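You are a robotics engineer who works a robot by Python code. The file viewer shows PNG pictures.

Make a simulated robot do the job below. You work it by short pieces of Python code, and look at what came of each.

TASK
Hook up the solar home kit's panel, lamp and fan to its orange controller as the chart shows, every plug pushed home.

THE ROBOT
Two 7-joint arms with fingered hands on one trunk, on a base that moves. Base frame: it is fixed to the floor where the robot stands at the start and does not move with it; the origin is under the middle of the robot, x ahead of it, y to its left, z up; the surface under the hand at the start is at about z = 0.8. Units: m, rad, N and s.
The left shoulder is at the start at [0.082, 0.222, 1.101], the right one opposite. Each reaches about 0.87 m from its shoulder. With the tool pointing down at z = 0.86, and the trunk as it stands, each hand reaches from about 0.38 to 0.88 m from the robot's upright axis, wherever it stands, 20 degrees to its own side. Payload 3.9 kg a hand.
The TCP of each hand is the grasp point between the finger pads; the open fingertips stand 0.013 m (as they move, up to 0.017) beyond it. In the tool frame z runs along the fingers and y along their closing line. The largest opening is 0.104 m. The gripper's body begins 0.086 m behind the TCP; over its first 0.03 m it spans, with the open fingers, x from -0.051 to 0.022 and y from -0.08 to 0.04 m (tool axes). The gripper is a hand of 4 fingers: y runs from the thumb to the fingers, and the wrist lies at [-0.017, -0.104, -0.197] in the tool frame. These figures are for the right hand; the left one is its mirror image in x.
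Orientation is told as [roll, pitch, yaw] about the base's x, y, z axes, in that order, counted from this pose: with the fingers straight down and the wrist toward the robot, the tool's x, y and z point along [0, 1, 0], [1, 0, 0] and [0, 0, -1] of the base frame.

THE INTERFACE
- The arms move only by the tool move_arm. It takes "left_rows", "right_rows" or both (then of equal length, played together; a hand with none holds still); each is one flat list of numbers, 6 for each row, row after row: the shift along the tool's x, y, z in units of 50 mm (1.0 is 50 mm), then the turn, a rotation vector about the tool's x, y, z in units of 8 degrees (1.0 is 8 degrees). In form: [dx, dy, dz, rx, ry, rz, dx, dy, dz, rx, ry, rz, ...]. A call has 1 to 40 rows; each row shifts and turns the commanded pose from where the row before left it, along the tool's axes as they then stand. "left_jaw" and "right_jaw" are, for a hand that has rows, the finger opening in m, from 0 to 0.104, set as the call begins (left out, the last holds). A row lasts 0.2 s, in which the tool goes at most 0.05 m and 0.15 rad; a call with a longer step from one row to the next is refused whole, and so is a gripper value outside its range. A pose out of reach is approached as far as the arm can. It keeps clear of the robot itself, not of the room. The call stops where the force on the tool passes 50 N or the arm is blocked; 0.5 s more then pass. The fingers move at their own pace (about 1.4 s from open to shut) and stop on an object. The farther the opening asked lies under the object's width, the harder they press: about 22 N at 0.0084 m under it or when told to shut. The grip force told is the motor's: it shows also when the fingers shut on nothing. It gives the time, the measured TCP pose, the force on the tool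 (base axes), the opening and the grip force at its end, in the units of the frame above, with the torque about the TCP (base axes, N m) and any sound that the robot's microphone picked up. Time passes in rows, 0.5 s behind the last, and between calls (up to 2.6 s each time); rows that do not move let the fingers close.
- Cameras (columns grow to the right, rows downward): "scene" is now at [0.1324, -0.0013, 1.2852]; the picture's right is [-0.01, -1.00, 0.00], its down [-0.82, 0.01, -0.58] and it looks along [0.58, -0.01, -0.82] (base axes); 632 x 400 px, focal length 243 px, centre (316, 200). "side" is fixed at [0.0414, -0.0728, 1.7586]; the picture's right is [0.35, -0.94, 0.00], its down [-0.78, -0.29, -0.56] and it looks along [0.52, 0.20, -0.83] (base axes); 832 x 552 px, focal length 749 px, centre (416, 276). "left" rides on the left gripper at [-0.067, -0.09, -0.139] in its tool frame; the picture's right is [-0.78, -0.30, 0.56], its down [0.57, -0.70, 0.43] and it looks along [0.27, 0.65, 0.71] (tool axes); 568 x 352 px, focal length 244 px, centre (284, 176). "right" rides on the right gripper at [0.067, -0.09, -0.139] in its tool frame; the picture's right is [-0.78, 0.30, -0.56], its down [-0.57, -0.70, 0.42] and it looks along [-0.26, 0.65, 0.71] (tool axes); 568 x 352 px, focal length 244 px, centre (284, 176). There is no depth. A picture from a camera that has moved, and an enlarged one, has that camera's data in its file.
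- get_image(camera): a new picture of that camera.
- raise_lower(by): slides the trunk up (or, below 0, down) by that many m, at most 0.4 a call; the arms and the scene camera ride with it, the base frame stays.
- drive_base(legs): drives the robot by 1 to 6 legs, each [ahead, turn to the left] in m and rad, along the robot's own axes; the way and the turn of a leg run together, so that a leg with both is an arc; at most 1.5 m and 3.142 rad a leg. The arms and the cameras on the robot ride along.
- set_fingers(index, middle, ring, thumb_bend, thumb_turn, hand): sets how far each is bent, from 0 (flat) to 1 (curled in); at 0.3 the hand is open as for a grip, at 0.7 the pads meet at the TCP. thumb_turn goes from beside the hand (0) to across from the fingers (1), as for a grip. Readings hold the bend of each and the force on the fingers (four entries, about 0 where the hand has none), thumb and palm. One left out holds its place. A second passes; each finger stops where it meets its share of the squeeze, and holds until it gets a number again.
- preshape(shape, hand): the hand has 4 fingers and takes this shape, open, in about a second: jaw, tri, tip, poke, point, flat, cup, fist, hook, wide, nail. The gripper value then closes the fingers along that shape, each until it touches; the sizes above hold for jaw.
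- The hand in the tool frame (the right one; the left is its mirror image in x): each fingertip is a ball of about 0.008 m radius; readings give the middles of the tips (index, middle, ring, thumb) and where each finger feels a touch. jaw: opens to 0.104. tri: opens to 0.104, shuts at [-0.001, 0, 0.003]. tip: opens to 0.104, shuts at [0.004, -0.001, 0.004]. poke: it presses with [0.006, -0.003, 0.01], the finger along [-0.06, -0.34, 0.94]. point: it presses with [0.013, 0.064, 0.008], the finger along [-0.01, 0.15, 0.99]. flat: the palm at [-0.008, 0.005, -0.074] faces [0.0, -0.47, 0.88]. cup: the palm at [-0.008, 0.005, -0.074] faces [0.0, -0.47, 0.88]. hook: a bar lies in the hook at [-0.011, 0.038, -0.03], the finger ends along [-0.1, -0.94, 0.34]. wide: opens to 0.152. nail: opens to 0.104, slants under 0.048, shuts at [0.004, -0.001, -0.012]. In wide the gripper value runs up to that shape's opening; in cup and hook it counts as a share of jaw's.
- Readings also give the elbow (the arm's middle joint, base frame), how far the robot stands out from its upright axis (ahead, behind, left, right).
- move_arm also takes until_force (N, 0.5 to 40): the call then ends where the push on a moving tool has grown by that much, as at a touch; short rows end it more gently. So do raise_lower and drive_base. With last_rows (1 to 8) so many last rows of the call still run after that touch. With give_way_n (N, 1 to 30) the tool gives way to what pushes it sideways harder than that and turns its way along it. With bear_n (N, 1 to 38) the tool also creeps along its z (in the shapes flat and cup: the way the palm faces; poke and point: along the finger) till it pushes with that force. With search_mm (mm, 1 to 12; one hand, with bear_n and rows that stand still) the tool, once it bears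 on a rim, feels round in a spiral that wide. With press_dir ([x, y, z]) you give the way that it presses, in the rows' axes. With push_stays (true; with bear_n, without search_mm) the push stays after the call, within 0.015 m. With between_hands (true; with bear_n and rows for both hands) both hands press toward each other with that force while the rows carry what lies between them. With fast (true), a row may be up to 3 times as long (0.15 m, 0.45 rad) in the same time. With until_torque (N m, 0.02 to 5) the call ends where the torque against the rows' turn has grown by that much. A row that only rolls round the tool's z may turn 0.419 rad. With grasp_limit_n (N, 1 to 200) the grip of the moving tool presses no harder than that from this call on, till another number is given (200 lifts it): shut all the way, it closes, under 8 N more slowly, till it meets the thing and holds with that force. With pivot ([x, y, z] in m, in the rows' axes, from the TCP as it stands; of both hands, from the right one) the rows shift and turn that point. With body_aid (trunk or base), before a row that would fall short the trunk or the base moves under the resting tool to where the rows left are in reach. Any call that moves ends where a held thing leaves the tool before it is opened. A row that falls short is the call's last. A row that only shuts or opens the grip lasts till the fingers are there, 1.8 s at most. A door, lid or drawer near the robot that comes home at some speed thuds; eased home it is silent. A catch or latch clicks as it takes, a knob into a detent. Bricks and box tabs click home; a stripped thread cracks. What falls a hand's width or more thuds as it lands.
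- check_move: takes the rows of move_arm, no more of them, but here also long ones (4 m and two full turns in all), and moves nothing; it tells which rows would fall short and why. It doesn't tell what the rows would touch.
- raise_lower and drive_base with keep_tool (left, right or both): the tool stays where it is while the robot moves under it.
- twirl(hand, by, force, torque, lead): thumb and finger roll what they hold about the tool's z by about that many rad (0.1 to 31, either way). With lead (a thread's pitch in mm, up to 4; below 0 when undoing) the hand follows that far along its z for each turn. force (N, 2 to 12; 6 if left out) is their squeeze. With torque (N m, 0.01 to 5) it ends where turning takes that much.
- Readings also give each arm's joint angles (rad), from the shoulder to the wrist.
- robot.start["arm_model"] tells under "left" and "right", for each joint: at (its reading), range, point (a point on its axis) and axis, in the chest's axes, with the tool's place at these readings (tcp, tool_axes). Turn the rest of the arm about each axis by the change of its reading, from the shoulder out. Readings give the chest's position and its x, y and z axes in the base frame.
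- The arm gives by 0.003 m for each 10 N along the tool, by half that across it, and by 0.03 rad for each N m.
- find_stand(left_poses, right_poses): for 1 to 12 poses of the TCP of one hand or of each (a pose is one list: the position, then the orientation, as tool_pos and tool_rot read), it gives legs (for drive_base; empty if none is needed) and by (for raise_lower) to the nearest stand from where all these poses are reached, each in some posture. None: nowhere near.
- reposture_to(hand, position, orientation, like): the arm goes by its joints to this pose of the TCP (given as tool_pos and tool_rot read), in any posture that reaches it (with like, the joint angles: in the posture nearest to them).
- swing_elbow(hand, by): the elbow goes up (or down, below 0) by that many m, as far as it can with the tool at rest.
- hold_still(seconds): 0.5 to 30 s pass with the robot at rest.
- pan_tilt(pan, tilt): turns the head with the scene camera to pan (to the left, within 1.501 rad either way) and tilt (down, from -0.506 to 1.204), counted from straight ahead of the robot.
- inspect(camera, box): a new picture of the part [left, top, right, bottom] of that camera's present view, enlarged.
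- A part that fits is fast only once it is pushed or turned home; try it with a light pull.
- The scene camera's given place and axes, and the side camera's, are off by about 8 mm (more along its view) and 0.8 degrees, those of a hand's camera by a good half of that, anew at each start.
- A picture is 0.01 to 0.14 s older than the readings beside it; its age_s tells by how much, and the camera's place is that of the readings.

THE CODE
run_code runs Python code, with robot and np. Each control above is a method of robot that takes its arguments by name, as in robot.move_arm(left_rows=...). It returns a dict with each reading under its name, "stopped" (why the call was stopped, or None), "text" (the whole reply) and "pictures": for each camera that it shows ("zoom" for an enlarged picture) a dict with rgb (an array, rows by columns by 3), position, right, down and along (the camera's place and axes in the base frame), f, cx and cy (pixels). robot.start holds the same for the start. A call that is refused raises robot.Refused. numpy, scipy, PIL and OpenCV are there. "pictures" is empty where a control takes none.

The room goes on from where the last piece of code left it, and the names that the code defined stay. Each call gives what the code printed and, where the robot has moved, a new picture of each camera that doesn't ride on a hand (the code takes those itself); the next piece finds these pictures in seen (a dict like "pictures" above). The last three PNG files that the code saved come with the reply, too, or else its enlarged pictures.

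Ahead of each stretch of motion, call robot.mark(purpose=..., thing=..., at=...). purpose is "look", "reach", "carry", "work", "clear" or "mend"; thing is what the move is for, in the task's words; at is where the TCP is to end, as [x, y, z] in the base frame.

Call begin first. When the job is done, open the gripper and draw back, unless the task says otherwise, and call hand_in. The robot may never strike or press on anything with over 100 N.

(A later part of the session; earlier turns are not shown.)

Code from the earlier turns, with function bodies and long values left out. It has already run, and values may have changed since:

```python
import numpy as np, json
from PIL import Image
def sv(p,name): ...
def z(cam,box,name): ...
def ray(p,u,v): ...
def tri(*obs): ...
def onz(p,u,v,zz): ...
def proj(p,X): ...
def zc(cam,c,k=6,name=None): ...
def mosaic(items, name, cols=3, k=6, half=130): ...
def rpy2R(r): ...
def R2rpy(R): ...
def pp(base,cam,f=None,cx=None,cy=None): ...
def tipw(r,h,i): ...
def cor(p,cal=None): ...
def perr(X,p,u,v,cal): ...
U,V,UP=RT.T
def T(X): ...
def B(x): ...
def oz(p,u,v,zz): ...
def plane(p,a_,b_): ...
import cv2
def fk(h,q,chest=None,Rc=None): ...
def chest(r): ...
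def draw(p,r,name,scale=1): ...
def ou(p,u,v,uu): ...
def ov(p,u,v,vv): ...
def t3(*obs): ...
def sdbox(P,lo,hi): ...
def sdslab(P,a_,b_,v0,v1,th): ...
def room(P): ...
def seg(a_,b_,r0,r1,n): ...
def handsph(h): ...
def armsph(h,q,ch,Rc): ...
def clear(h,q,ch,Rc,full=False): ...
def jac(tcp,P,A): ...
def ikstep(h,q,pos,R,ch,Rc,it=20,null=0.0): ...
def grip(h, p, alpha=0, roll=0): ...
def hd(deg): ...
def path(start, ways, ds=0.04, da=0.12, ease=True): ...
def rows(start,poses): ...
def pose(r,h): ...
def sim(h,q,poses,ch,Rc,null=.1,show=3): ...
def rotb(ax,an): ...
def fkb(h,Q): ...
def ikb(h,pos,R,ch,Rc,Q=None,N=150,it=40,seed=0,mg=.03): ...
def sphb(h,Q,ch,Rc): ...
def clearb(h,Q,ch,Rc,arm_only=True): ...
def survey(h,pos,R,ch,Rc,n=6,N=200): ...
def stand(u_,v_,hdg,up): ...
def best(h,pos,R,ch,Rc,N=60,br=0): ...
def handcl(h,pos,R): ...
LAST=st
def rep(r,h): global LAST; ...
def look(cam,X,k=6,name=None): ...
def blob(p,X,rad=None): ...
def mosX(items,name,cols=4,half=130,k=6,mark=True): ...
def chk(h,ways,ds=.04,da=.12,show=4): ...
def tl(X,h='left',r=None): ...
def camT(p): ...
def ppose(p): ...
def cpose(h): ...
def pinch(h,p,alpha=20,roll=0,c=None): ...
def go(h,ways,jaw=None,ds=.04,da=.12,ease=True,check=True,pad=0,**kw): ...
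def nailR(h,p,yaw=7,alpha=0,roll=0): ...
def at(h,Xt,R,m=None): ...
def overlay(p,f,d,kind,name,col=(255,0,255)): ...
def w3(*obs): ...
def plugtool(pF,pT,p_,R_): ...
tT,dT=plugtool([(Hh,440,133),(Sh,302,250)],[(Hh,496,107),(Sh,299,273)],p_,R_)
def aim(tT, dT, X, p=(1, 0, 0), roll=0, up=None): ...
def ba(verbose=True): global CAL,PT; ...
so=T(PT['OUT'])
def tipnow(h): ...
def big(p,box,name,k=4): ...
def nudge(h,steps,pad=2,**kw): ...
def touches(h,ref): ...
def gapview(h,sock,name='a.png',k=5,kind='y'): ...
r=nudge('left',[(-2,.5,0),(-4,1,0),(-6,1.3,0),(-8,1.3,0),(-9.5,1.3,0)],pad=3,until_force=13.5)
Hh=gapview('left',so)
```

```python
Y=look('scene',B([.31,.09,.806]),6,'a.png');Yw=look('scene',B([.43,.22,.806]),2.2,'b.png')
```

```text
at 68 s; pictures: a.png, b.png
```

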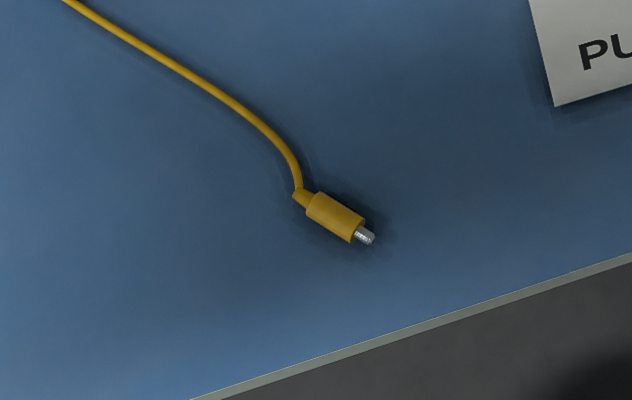

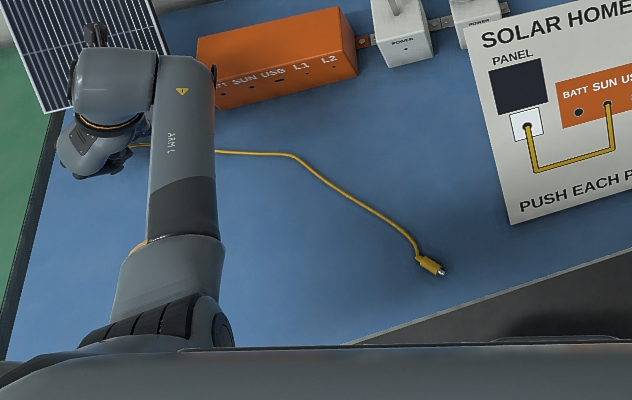

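```python
zp=.8062;en=oz(Y,296,194,zp);f2=oz(Y,358,230,zp);tp=oz(Y,374,240,zp);dy=(tp-en)/np.linalg.norm(tp-en);hy=np.degrees(np.arctan2(dy[1],dy[0]))%360;print(en,f2,tp,hy)
pin=f2-dy*.016;Rg=nailR('left',dy,yaw=10);mo=np.array([-.0047,-.001,-.013])
p_,R_=cpose('left')
robot.mark(purpose='clear',thing="yellow plug in the panel's OUT socket",at=[float(x) for x in p_+B([-.02,0,.05])])
r=robot.move_arm(left_rows=rows((p_,R_),[(p_+B([.002,0,0]),R_)])+[0.]*12,left_jaw=.0225);rep(r,'left')
p_,R_=cpose('left')
W=[(p_+B([-.008,0,.035]),R_),(B([.45,.30,.885]),nailR('left',hd(300),10)),(at('left',[pin[0],pin[1],.84],Rg,mo),Rg)]
robot.mark(purpose='reach',thing="yellow cable's plug for SUN",at=[float(x) for x in at('left',[pin[0],pin[1],.809],Rg,mo)])
r=go('left',W,pad=1)
Hh=look('left',B(pin)+[0,0,.01],3,'a.png');Sh=look('scene',B(pin)+[0,0,.01],6,'b.png');So=look('scene',PT['OUT']+B([-.02,0,0]),6,'c.png')
```

```text
[0.3153 0.098  0.8062] [0.2909 0.0724 0.8062] [0.2844 0.0659 0.8062] 226.00920558887827
t 68.7 stop: None | T [0.5808 0.4626 0.8303] rot [-0.319, 0.138, 2.254] F [ 0.   0.8 -0.1] M [-0.02, -0.02, -0.01] open 0.024 grip 0.1
  q [0.133, 0.239, 0.414, 1.196, -0.419, -1.316, 2.066] elb [0.219 0.251 1.072] chest z 1.3461 clear (0.022, 'pbase', 37)
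  tips [[-0.0088, 0.0193, -0.0118], [0.0113, -0.0033, -0.0458], [0.0303, -0.0064, -0.0535], [0.0, -0.0201, -0.0121]] ff [0.1, 0.0, 0.1, 0.0, 0.1, 0.0] bend [0.71, 0.93, 0.95, 0.5, 1.0]
   ["left joints allow a turn about the tool's z of: [3.491, -1.571]"]
sim q [-0.67  0.72 -0.69  2.13 -0.38 -0.61  0.73] worst (0.028, 'pbase', 37, 0) rows 25
t 74.4 stop: None | T [0.305  0.0874 0.8273] rot [0.002, -0.002, -0.312] F [ 0.  -0.2  0.9] M [0.04, -0.02, 0.0] open 0.0238 grip 0.0
  q [-0.705, 0.656, -0.66, 2.133, -0.356, -0.604, 0.635] elb [0.001 0.386 1.159] chest z 1.3466 clear (0.051, 'table', 37)
  tips [[-0.0088, 0.0193, -0.0118], [0.0113, -0.0033, -0.0458], [0.0303, -0.0064, -0.0535], [0.0, -0.0201, -0.0121]] ff [0.1, 0.1, 0.0, 0.0, 0.0, 0.0] bend [0.72, 0.93, 0.95, 0.5, 1.0]
   ["left joints allow a turn about the tool's z of: [1.396, -0.698]"]
  cpose [0.3055 0.0862 0.829 ] off mm [ 0.1 -1.   2. ] deg [ 0.06 -0.1   0.12]
at 74 s; pictures: scene, side, a.png, b.png, c.png
```

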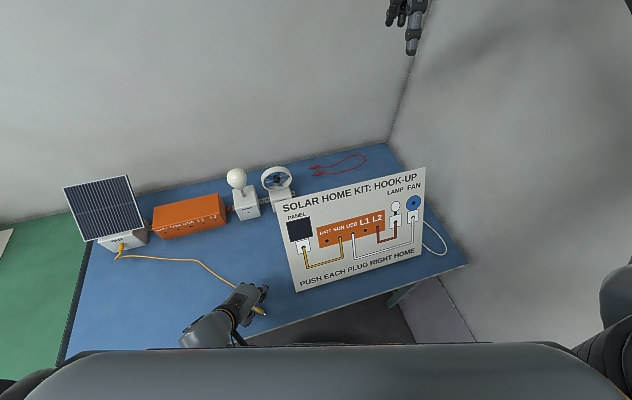

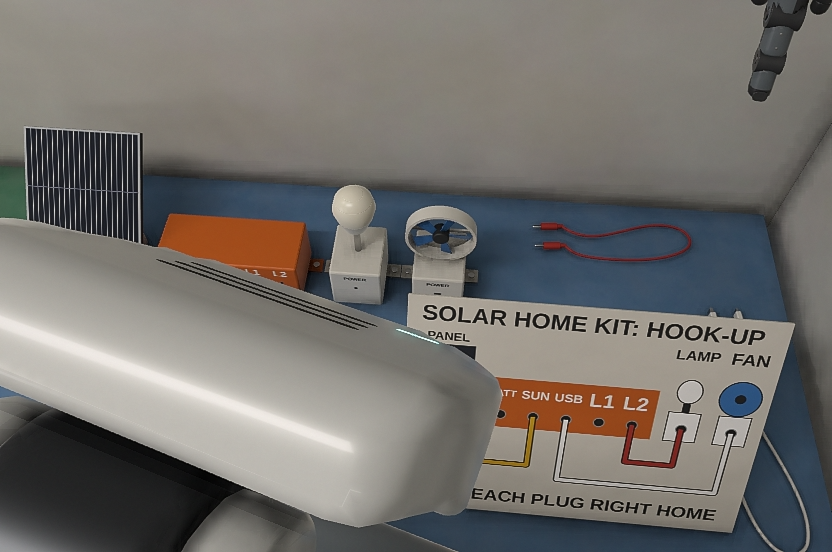

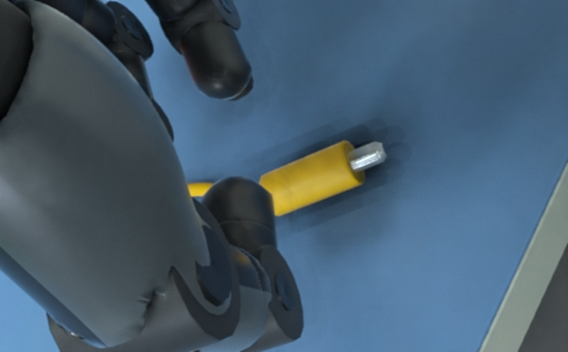

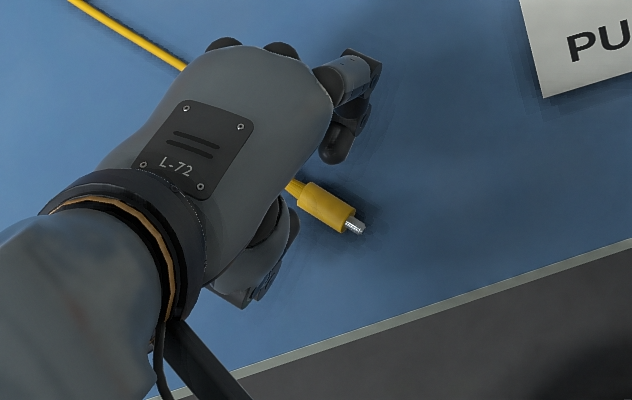

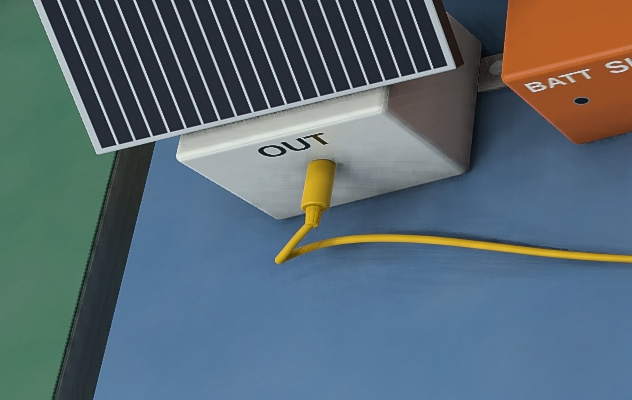

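```python
f2=oz(Hh,357,163,zp);print(f2,oz(Hh,384,151,zp),oz(Sh,346,220,zp));f2=(f2+oz(Sh,346,220,zp))/2
pin=f2-dy*.0155
def nailpick(h,pin,Rg,mo):
    r=go(h,[(at(h,[pin[0],pin[1],.822],Rg,mo),Rg),(at(h,[pin[0],pin[1],.805],Rg,mo),Rg)],ds=.004,ease=False,check=False,until_force=2.5);print(r.get(h+'_touch'))
    p_,R_=cpose(h);tips=[T(p_+R_@np.array(r[h+'_fingertips'][i])) for i in(0,3)];print('tips',tips)
    return r,max(t[2] for t in tips)
def nailshut(h):
    r=robot.move_arm(**{h+'_rows':[0.]*6,h+'_jaw':0.0},grasp_limit_n=5,bear_n=3);rep(r,h);print(r.get(h+'_touch'));return r
r,zt=nailpick('left',pin,Rg,mo)
if zt<.812: r=nailshut('left')
p_,R_=cpose('left');Hh=look('left',p_+[0,0,.01],5,'a.png')
```

```text
[0.2906 0.0719 0.8062] [0.2852 0.0661 0.8062] [0.2911 0.0736 0.8062]
t 77.0 stop: stopped in row 10 (left hand): the force on the tool changed by as much as was asked; the commanded pose now lies on the row's line, as far along as the tool got | T [0.3031 0.0896 0.7961] rot [0.001, -0.002, -0.32] F [0.6 0.  1.5] M [0.0, 0.0, 0.01] open 0.0229 grip 0.1
  q [-0.682, 0.611, -0.654, 2.012, -0.372, -0.524, 0.634] elb [0.001 0.37  1.151] chest z 1.3466 clear (0.019, 'table', 37)
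  tips [[-0.009, 0.0176, -0.0123], [0.0113, -0.0033, -0.0458], [0.0303, -0.0064, -0.0535], [0.0, -0.0201, -0.0121]] ff [0.3, 0.1, 0.0, 0.0, 0.9, 0.1] bend [0.72, 0.93, 0.95, 0.5, 1.0]
   ["left joints allow a turn about the tool's z of: [1.571, -0.698]", "stopped in row 10 (left hand): the force on the tool changed by as much as was asked; the commanded pose now lies on the row's line, as far along as the tool got"]
  cpose [0.305  0.0907 0.797 ] off mm [-0.1  3.5  5. ] deg [-0.04 -0.14 -0.41]
[[-0.009, 0.0174, -0.0042], None, None, [-0.006, -0.0151, -0.004]]
tips [array([0.3144, 0.0734, 0.8093]), array([0.2883, 0.1021, 0.809 ])]
t 78.1 stop: None | T [0.304  0.0902 0.795 ] rot [0.003, -0.002, -0.32] F [ 0.4 -1.4  1.7] M [-0.02, -0.02, 0.0] open 0.0099 grip 5.6
  q [-0.681, 0.609, -0.654, 2.011, -0.372, -0.522, 0.634] elb [0.002 0.371 1.15 ] chest z 1.3465 clear (0.019, 'table', 37)
  tips [[-0.0079, 0.0105, -0.0114], [0.011, -0.0032, -0.0471], [0.0303, -0.0065, -0.0546], [-0.0014, -0.0155, -0.0142]] ff [2.4, 0.0, 0.0, 0.0, 1.6, 0.0] bend [0.75, 0.94, 0.96, 0.5, 1.0]
   ["left joints allow a turn about the tool's z of: [1.571, -0.698]"]
[[-0.0069, 0.0058, -0.0076], None, None, [-0.0031, -0.0076, -0.0116]]
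at 78 s; pictures: scene, side, a.png
```

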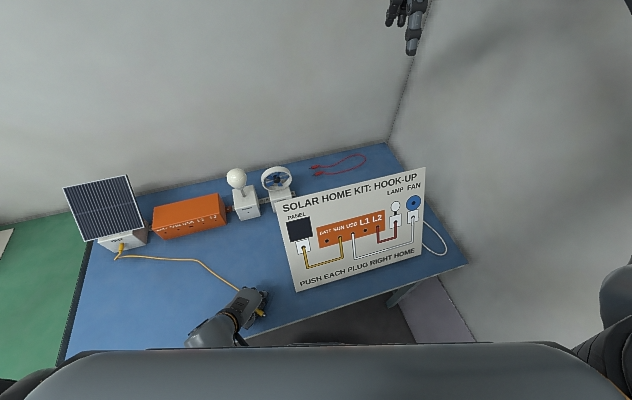

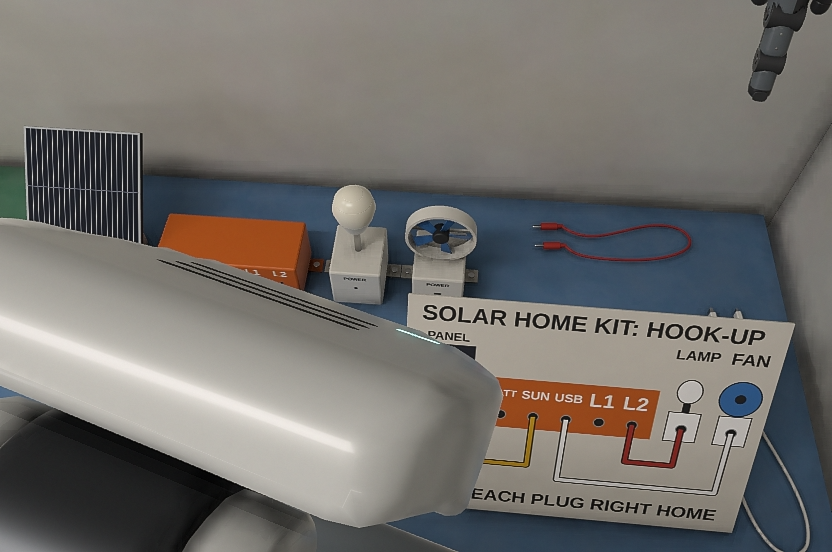

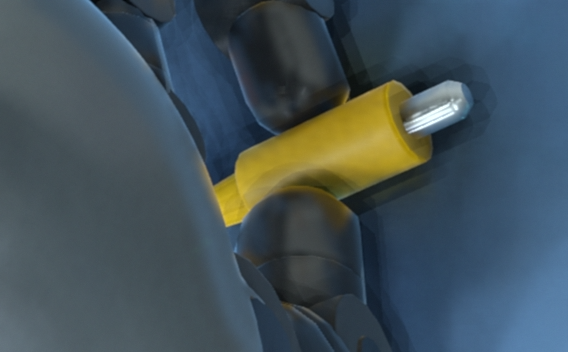

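```python
sn=T(PT['SUN'])
robot.mark(purpose='carry',thing="yellow cable's plug for SUN",at=[float(x) for x in aim(tT,dT,sn+[-.012,0,0])[0]])
r=robot.move_arm(left_rows=[0,0,-.1,0,0,0]+[0,0,-.16,0,0,0]*2)
r=robot.move_arm(left_rows=[0,0,-.16,0,0,0]*2+[0.]*6,left_jaw=0.0,grasp_limit_n=12);rep(r,'left');print(r.get('left_touch'))
p_,R_=cpose('left')
Hh=look('left',p_+[0,0,.01],5,None);Sh=look('scene',p_,6,None)
overlay(Hh,p_+R_@(tT-dT*.0092),R_@dT,'y','a.png');sv(Sh,'b.png');print(proj(cor(Sh),p_+R_@tT),proj(cor(Sh),p_+R_@(tT-dT*.0092)),proj(cor(Hh),p_+R_@tT),proj(cor(Hh),p_+R_@(tT-dT*.0092)));sv(Hh,'c.png')
```

```text
t 80.0 stop: None | T [0.303  0.09   0.8351] rot [0.003, -0.002, -0.32] F [ 0.6 -0.3  0.1] M [0.0, -0.01, -0.01] open 0.0051 grip 11.7
  q [-0.717, 0.674, -0.653, 2.157, -0.34, -0.606, 0.621] elb [0.001 0.386 1.162] chest z 1.3466 clear (0.057, 'table', 37)
  tips [[-0.0083, 0.0078, -0.0121], [0.0108, -0.0016, -0.0566], [0.0294, -0.004, -0.0643], [0.0003, -0.0127, -0.0134]] ff [10.6, 0.0, 0.0, 0.1, 10.7, 0.0] bend [0.75, 1.0, 1.0, 0.5, 1.0]
   ["left joints allow a turn about the tool's z of: [1.396, -0.698]"]
[[-0.0061, 0.0033, -0.0103], None, None, [-0.0011, -0.007, -0.0119]]
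[367.8981 235.3253] [351.292 225.199] [495.5379 109.8542] [438.0454 136.5419]
at 80 s; pictures: scene, side, a.png, b.png, c.png
```

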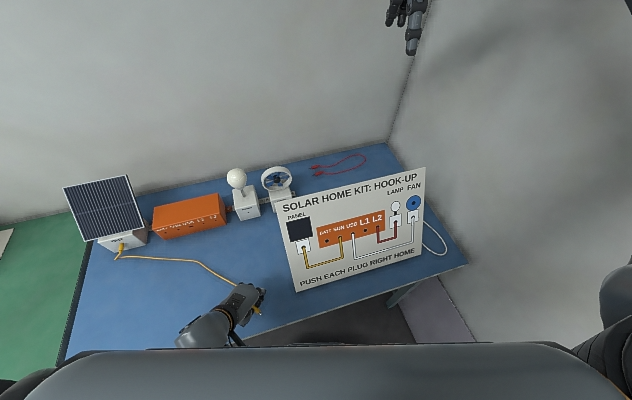

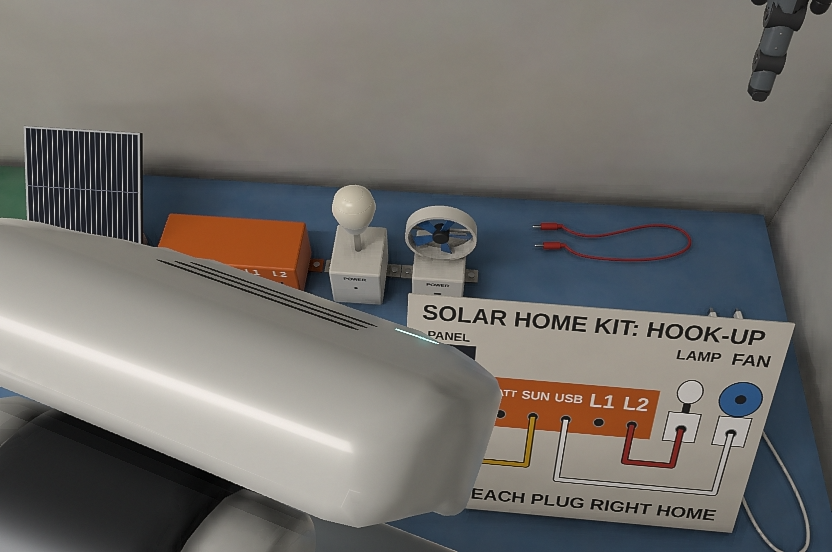

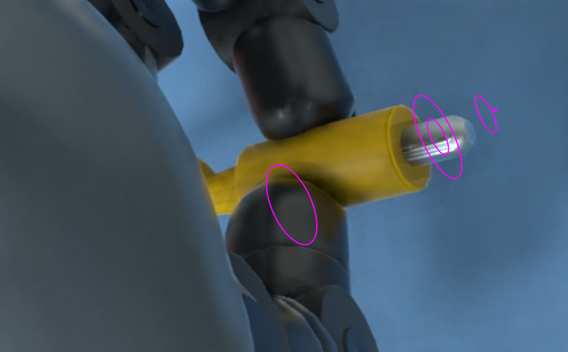

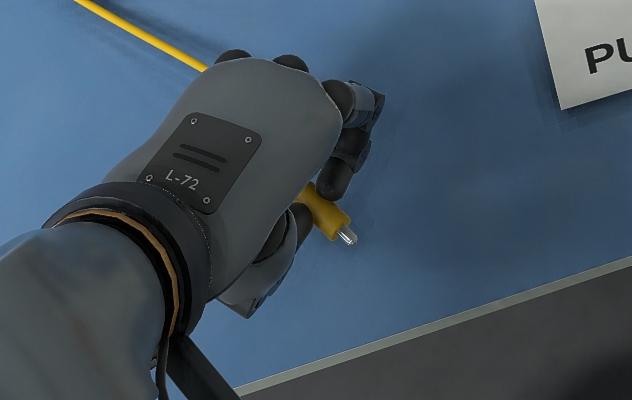

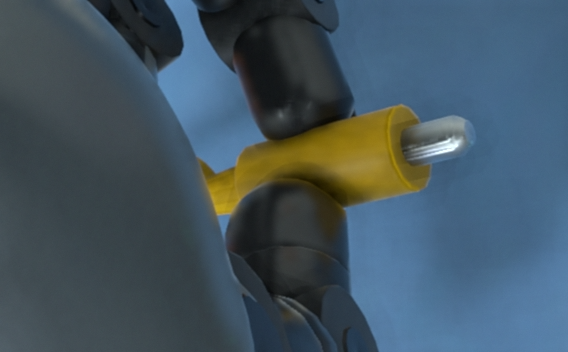

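```python
tT,dT=plugtool([(Hh,409,148),(Sh,340,229)],[(Hh,471,132),(Sh,355,243)],p_,R_)
Xr,_=w3((Hh,244,188),(Sh,298,190));d2=tT-R_.T@(Xr-p_);print('by rear',d2/np.linalg.norm(d2),np.linalg.norm(d2))
overlay(Hh,p_+R_@(tT-dT*.0092),R_@dT,'y','a.png');overlay(Sh,p_+R_@(tT-dT*.0092),R_@dT,'y','b.png')
W=[aim(tT,dT,[.37,.17,.875],hd(285),-5),aim(tT,dT,sn+[-.125,0,.012],roll=-15)]
chk('left',W+[aim(tT,dT,sn+[-.015,0,0],roll=-15),aim(tT,dT,sn+[.005,0,0],roll=-15)],show=3)
```

```text
res [0.0001, 0.0001] [0.0, 0.0] pin 0.0094 tip [-0.0287 -0.0128 -0.0128] dir [-0.9361 -0.3516 -0.0076]
by rear [-0.9373 -0.3474  0.0265] 0.03607511064639171
0 [0.305 0.096 0.837] [-0.73  0.67 -0.64  2.17 -0.38 -0.63  0.68] err 0.000 (0.06, 'table', 37) elb [-0.    0.39  1.17]
3 [0.32  0.129 0.849] [-0.78  0.59 -0.58  2.19 -0.49 -0.78  0.96] err 0.000 (0.072, 'table', 40) elb [-0.02  0.37  1.17]
6 [0.337 0.161 0.858] [-0.77  0.53 -0.53  2.2  -0.53 -0.99  1.18] err 0.000 (0.08, 'table', 40) elb [-0.03  0.36  1.15]
9 [0.355 0.19  0.862] [-0.71  0.42 -0.47  2.18 -0.52 -1.21  1.33] err 0.000 (0.083, 'table', 40) elb [-0.02  0.33  1.13]
12 [0.374 0.217 0.862] [-0.62  0.28 -0.36  2.13 -0.47 -1.4   1.45] err 0.000 (0.081, 'table', 40) elb [-0.01  0.29  1.11]
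15 [0.393 0.242 0.859] [-0.51  0.14 -0.21  2.04 -0.43 -1.56  1.55] err 0.000 (0.076, 'table', 40) elb [0.02 0.25 1.08]
18 [0.416 0.265 0.854] [-0.33 -0.03  0.01  1.91 -0.45 -1.69  1.63] err 0.000 (0.069, 'table', 40) elb [0.06 0.2  1.06]
21 [0.449 0.286 0.847] [-0.08 -0.12  0.28  1.71 -0.48 -1.78  1.74] err 0.000 (0.061, 'table', 40) elb [0.13 0.17 1.06]
24 [0.546 0.29  0.834] [ 0.28 -0.03  0.47  1.29 -0.5  -1.72  1.81] err 0.000 (0.042, 'ctrl', 36) elb [0.23 0.16 1.08]
26 [0.588 0.29  0.834] [ 0.43  0.03  0.52  1.08 -0.51 -1.66  1.83] err 0.000 (0.005, 'ctrl', 36) elb [0.28 0.16 1.09]
worst (0.005, 'ctrl', 36, 26) rows 27
every row is in reach
left fingertips at the last pose, as now bent (base frame): [[0.486, 0.455, 0.836], [0.473, 0.447, 0.884], [0.459, 0.437, 0.893], [0.491, 0.434, 0.844]]
at 80 s; pictures: scene, side, a.png, b.png
```

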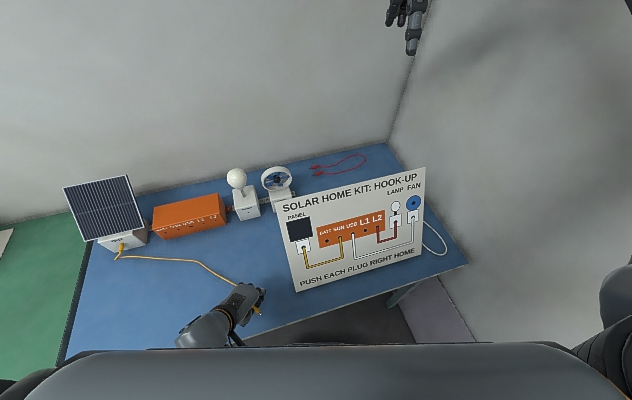

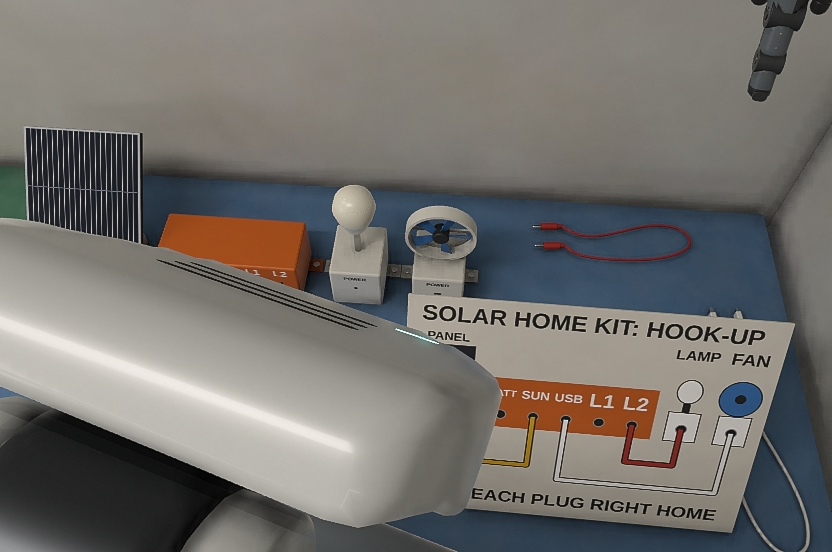

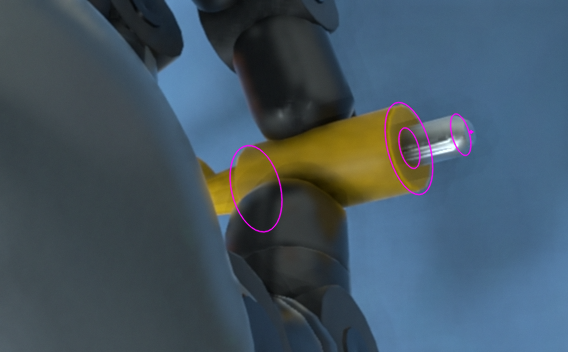

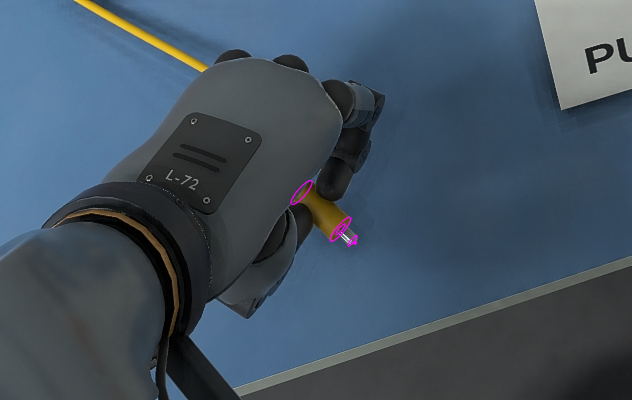

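```python
r=go('left',W,pad=1);print(r.get('left_touch'))
p_,R_=cpose('left')
Hh=look('left',p_+R_@tT*.6,5,None);overlay(Hh,p_+R_@(tT-dT*.0092),R_@dT,'y','a.png');Ho=look('left',PT['SUN'],3,'b.png');print(blob(Ho,PT['SUN']),blob(Ho,PT['USB']));Sh=look('scene',p_+B([.05,0,0]),4,'c.png')
```

```text
sim q [-0.01 -0.15  0.36  1.66 -0.51 -1.79  1.76] worst (0.059, 'table', 40, 23) rows 24
t 85.4 stop: None | T [0.4556 0.2917 0.8423] rot [0.107, 0.241, 2.221] F [-0.4  0.2 -0.9] M [0.02, -0.02, 0.02] open 0.0052 grip 12.1
  q [-0.143, 0.209, 0.037, 1.721, -0.08, -1.888, 2.08] elb [0.131 0.257 1.064] chest z 1.3466 clear (0.055, 'table', 40)
  tips [[-0.0077, 0.0069, -0.0125], [0.0108, -0.0016, -0.0566], [0.0306, -0.0045, -0.0641], [-0.0001, -0.0125, -0.0144]] ff [11.7, 0.0, 0.0, 0.1, 11.3, 0.0] bend [0.75, 1.0, 1.0, 0.5, 1.0]
   ["left joints allow a turn about the tool's z of: [6.283, -1.92]"]
  cpose [0.4556 0.2905 0.8424] off mm [-1.9  0.5 -3.2] deg [0.06 0.35 0.08]
[[-0.006, 0.0028, -0.0106], None, None, [-0.0018, -0.0073, -0.0121]]
Traceback (most recent call last):
  File "code68", line 4, in <module>
    Hh=look('left',p_+R_@tT*.6,5,None);overlay(Hh,p_+R_@(tT-dT*.0092),R_@dT,'y','a.png');Ho=look('left',PT['SUN'],3,'b.png');print(blob(Ho,PT['SUN']),blob(Ho,PT['USB']));Sh=look('scene',p_+B([.05,0,0]),4,'c.png')
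                                                                                                                                   ~~~~^^^^^^^^^^^^^^
  File "code21", line 10, in blob
    w=g[y0:y0+2*rad,x0:x0+2*rad];th=(w.min()*.6+np.median(w)*.4);lab,n=ndi.label(w<th)
                                     ~~~~~^^
ValueError: zero-size array to reduction operation minimum which has no identity
at 85 s; pictures: scene, side, a.png, b.png
```

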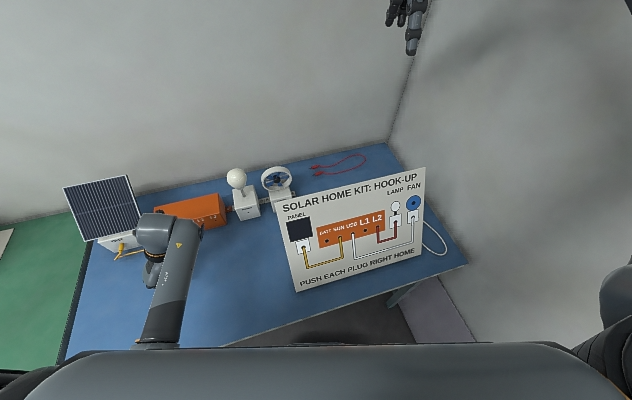

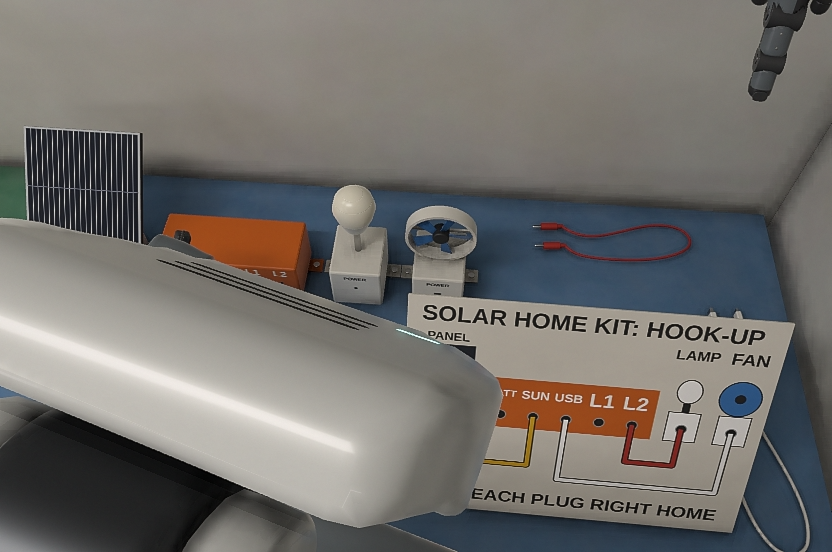

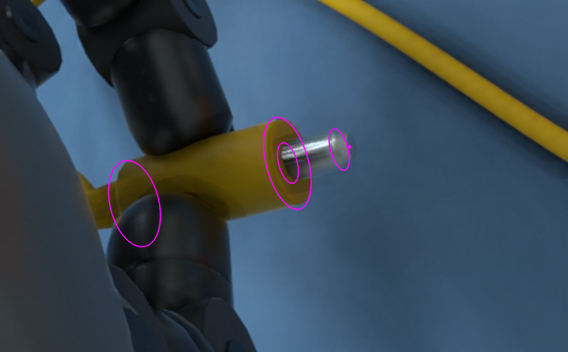

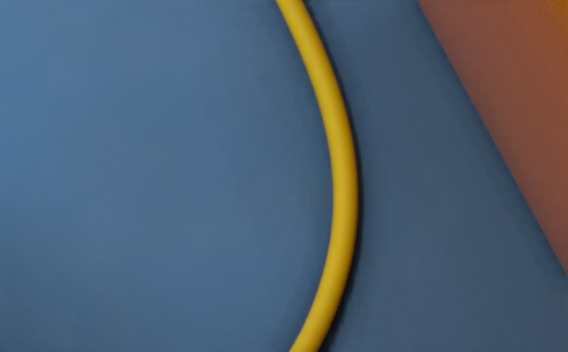

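```python
r=go('left',[aim(tT,dT,sn+[-.05,0,.002],roll=-15),aim(tT,dT,sn+[-.012,0,0],roll=-15)],ds=.025,pad=1);print(r.get('left_touch'))
print('tip-socket mm',((tipnow('left')[0]-sn)*1e3).round(1),tipnow('left')[1])
def tipread(h):
    p_,R_=pose(LAST,h);return T(p_+R_@tT)
print('by reading',((tipread('left')-sn)*1e3).round(1))
p_,R_=cpose('left')
Hh=look('left',p_+R_@tT,4,None);overlay(Hh,p_+R_@(tT-dT*.0092),R_@dT,'y','a.png');Sh=look('scene',PT['SUN'],6,'b.png');print(proj(cor(Sh),PT['SUN']),proj(cor(Sh),p_+R_@tT))
```

```text
sim q [ 0.29  0.14  0.26  1.21 -0.27 -1.75  1.94] worst (0.018, 'ctrl', 36, 6) rows 7
t 87.1 stop: None | T [0.5718 0.2909 0.8313] rot [0.103, 0.245, 2.221] F [ 0.8 -0.  -0.3] M [-0.02, 0.04, -0.02] open 0.0044 grip 11.8
  q [0.23, 0.304, 0.045, 1.248, 0.002, -1.785, 2.084] elb [0.247 0.247 1.085] chest z 1.3466 clear (0.018, 'ctrl', 36)
  tips [[-0.0077, 0.0069, -0.0125], [0.0108, -0.0016, -0.0566], [0.0306, -0.0045, -0.0641], [-0.0002, -0.0131, -0.013]] ff [12.1, 0.0, 0.0, 0.1, 11.3, 0.0] bend [0.75, 1.0, 1.0, 0.5, 1.0]
   ["left joints allow a turn about the tool's z of: [2.094, -1.047]"]
  cpose [0.5735 0.2908 0.8324] off mm [ 3.   0.8 -1.2] deg [-0.29  0.   -0.06]
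[[-0.0063, 0.0035, -0.0094], None, None, [-0.0017, -0.0078, -0.0109]]
tip-socket mm [-9.   0.9 -1.2] [ 1.     -0.0011 -0.0001]
by reading [-10.7   1.   -2.4]
[315.3132 201.7178] [314.346  217.1344]
at 87 s; pictures: scene, side, a.png, b.png
```

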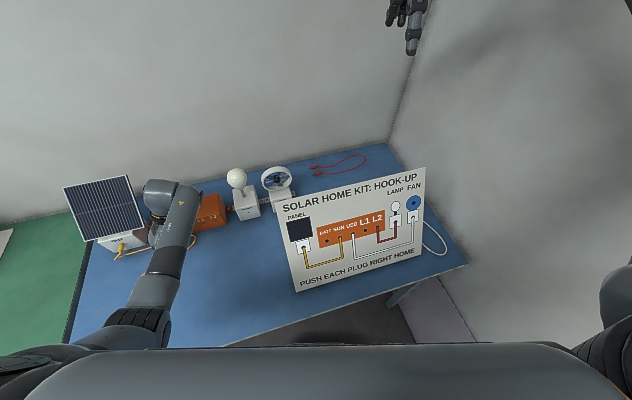

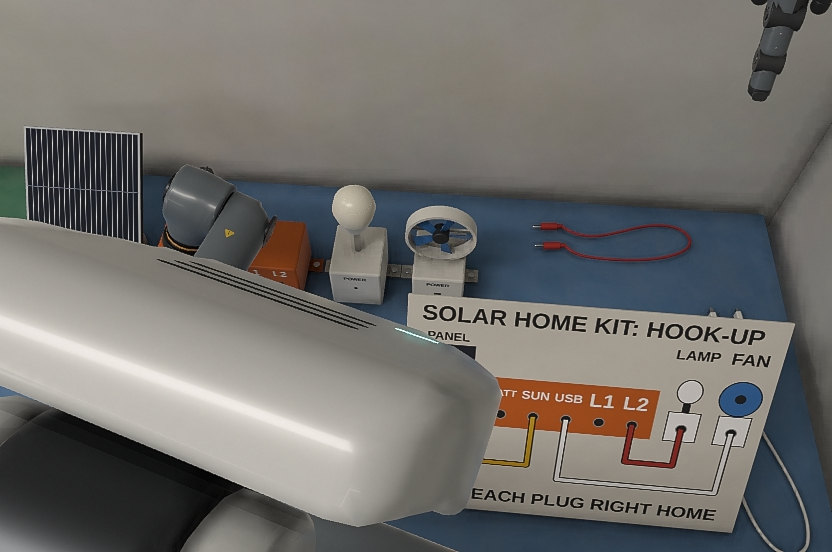

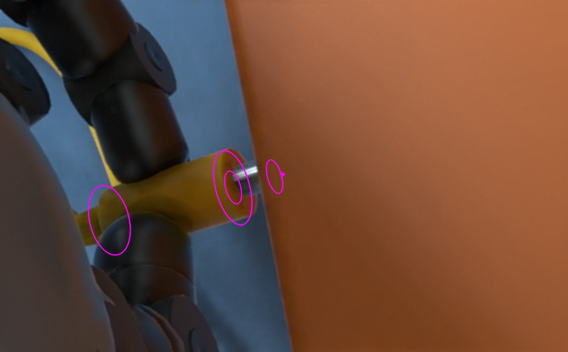

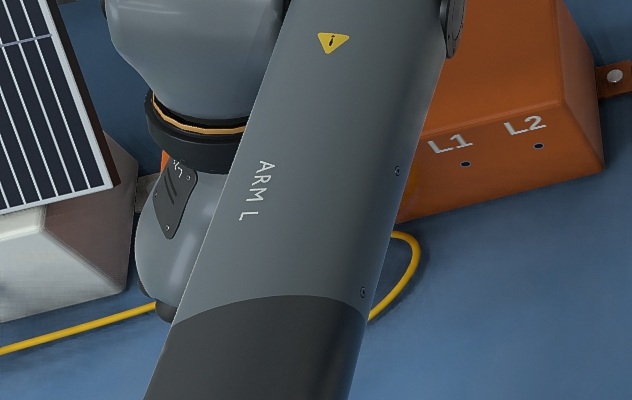

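```python
robot.mark(purpose='work',thing="yellow plug into the controller's SUN socket",at=[float(x) for x in aim(tT,dT,sn+[.0092,0,0],roll=-15)[0]])
r=nudge('left',[(1.5,-.5,.6),(3,-.9,1.1)]+[(3+1.5*i,-.9,1.1) for i in range(1,11)],pad=0,until_force=3.0);print(r.get('left_touch'))
print('tip-socket mm',((tipnow('left')[0]-sn)*1e3).round(1),'by reading',((tipread('left')-sn)*1e3).round(1))
p_,R_=cpose('left')
Hh=look('left',p_+R_@tT*.5,5,None);overlay(Hh,p_+R_@(tT-dT*.0092),R_@dT,'y','a.png')
```

```text
t 90.1 stop: stopped in row 12 (left hand): the force on the tool changed by as much as was asked; the commanded pose now lies on the row's line, as far along as the tool got | T [0.5848 0.2897 0.8353] rot [0.1, 0.247, 2.218] F [ 0.8 -0.3  0.8] M [0.0, -0.04, 0.01] open 0.0043 grip 11.8
  q [0.276, 0.311, 0.044, 1.194, 0.005, -1.775, 2.084] elb [0.262 0.243 1.091] chest z 1.3466 clear (0.009, 'ctrl', 36)
  tips [[-0.0077, 0.0069, -0.0125], [0.0108, -0.0016, -0.0566], [0.0306, -0.0045, -0.0641], [-0.0002, -0.0131, -0.013]] ff [12.8, 0.1, 0.0, 0.1, 11.9, 0.0] bend [0.75, 1.0, 1.0, 0.5, 1.0]
   ["left joints allow a turn about the tool's z of: [2.094, -0.873]", "stopped in row 12 (left hand): the force on the tool changed by as much as was asked; the commanded pose now lies on the row's line, as far along as the tool got"]
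  moved mm [11.6 -0.8  3.7]
[[-0.0051, 0.0032, -0.009], None, None, [-0.002, -0.0083, -0.0105]]
tip-socket mm [2.6 0.1 2.5] by reading [ 2.3 -0.3  1.7]
at 90 s; pictures: scene, side, a.png
```

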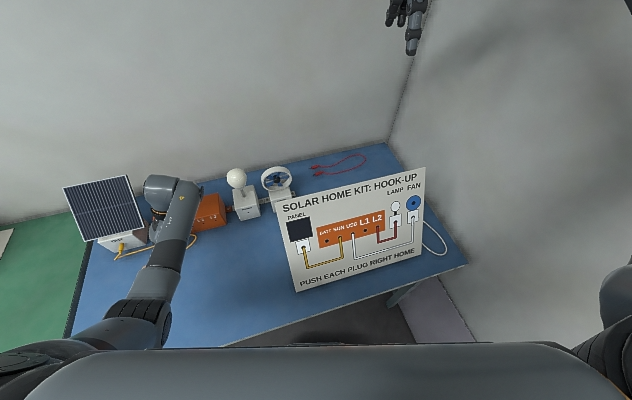

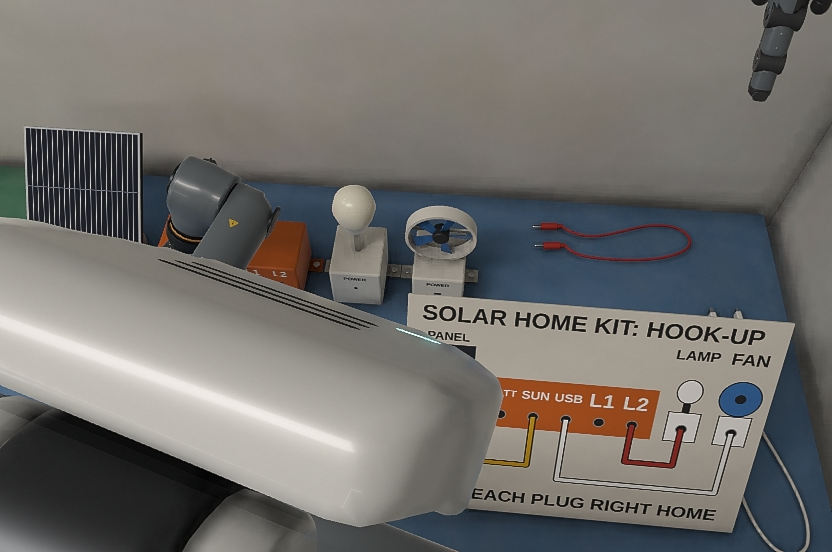

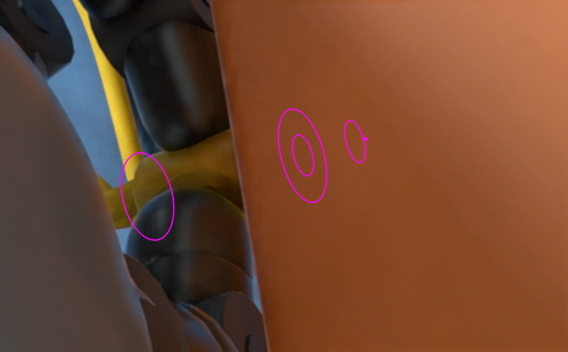

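```python
r=nudge('left',[(.5,0,-.8),(1.5,0,-1.6),(3,0,-1.8),(4.5,0,-2),(6,0,-2)],pad=2,until_force=6.0);touches('left',sn)
print('tip-socket mm',((tipnow('left')[0]-sn)*1e3).round(1),'by reading',((tipread('left')-sn)*1e3).round(1),r.get('left_touch'))
p_,R_=cpose('left')
Hh=look('left',p_+R_@tT*.5,5,None);overlay(Hh,p_+R_@(tT-dT*.0092),R_@dT,'y','a.png')
```

```text
t 91.8 stop: stopped in row 6 (left hand): the force on the tool changed by as much as was asked; the commanded pose now lies on the row's line, as far along as the tool got | T [0.5848 0.289  0.8322] rot [0.098, 0.246, 2.221] F [-2.5 -0.2  0.2] M [0.01, -0.09, -0.02] open 0.0039 grip 11.6
  q [0.284, 0.311, 0.042, 1.173, 0.005, -1.763, 2.087] elb [0.261 0.245 1.09 ] chest z 1.3461 clear (0.005, 'ctrl', 36)
  tips [[-0.0077, 0.0069, -0.0125], [0.0108, -0.0016, -0.0566], [0.0306, -0.0045, -0.0641], [-0.0002, -0.0131, -0.013]] ff [13.5, 0.1, 0.1, 0.0, 12.2, 0.0] bend [0.75, 1.0, 1.0, 0.5, 1.0]
   ["left joints allow a turn about the tool's z of: [2.094, -0.873]", "stopped in row 6 (left hand): the force on the tool changed by as much as was asked; the commanded pose now lies on the row's line, as far along as the tool got"]
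  moved mm [ 1.4 -0.7 -2.1]
  touch mm [array([-24.4,   4.6,  -4.9]), array([-22.3,  -6.2,   0.9])] mid [-23.3  -0.8  -2. ]
tip-socket mm [ 4.  -0.7  0.5] by reading [ 2.2 -0.9 -1.3] [[-0.0044, 0.0032, -0.0088], None, None, [-0.0022, -0.0087, -0.0116]]
at 92 s; pictures: scene, side, a.png
```

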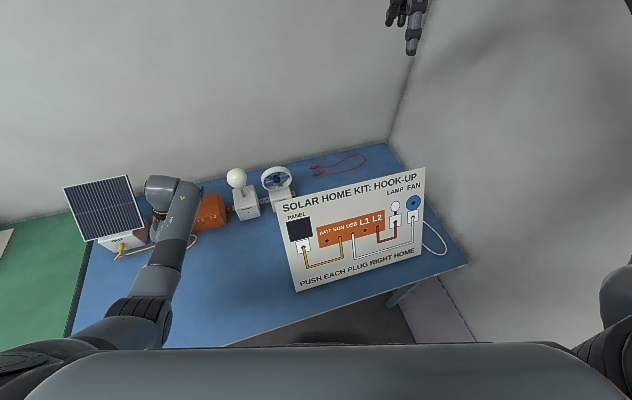

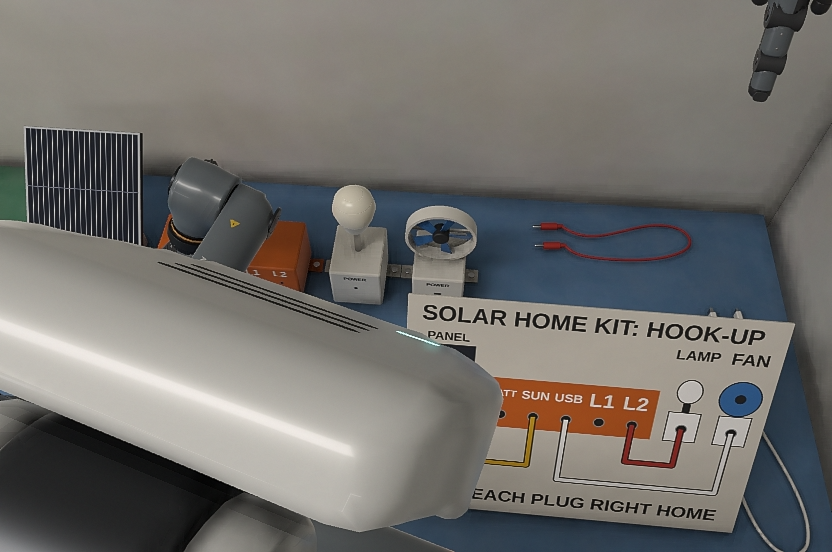

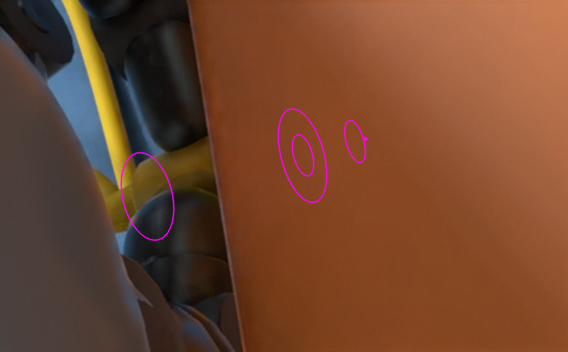

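```python
Hh=gapview('left',sn,k=4)
r=nudge('left',[(1.2,.3,.5),(2.4,.5,.8),(3.6,.5,.8)],pad=2);touches('left',sn)
print('tip-socket mm',((tipnow('left')[0]-sn)*1e3).round(1),'by reading',((tipread('left')-sn)*1e3).round(1),r.get('left_touch'))
Hh=gapview('left',sn,'b.png',k=4)
```

```text
t 92.8 stop: None | T [0.5868 0.2903 0.8323] rot [0.1, 0.246, 2.221] F [-7.6 -0.8  0.4] M [0.01, -0.12, 0.04] open 0.0038 grip 12.4
  q [0.291, 0.312, 0.042, 1.162, 0.009, -1.761, 2.086] elb [0.266 0.245 1.092] chest z 1.3465 clear (0.004, 'ctrl', 36)
  tips [[-0.0077, 0.0069, -0.0125], [0.0108, -0.0016, -0.0566], [0.0306, -0.0045, -0.0641], [0.0011, -0.0133, -0.0126]] ff [12.1, 0.0, 0.0, 0.0, 12.2, 0.0] bend [0.75, 1.0, 1.0, 0.5, 1.0]
   ["left joints allow a turn about the tool's z of: [2.094, -0.873]"]
  moved mm [ 0.8 -0.3 -0.4]
  touch mm [array([-23.8,   3.9,  -5.3]), array([-22. ,  -6.4,  -0.5])] mid [-22.9  -1.2  -2.9]
tip-socket mm [ 4.8 -1.   0.1] by reading [ 4.2  0.4 -1.3] [[-0.0041, 0.003, -0.0087], None, None, [-0.0018, -0.0081, -0.0106]]
at 93 s; pictures: scene, side, a.png, b.png
```

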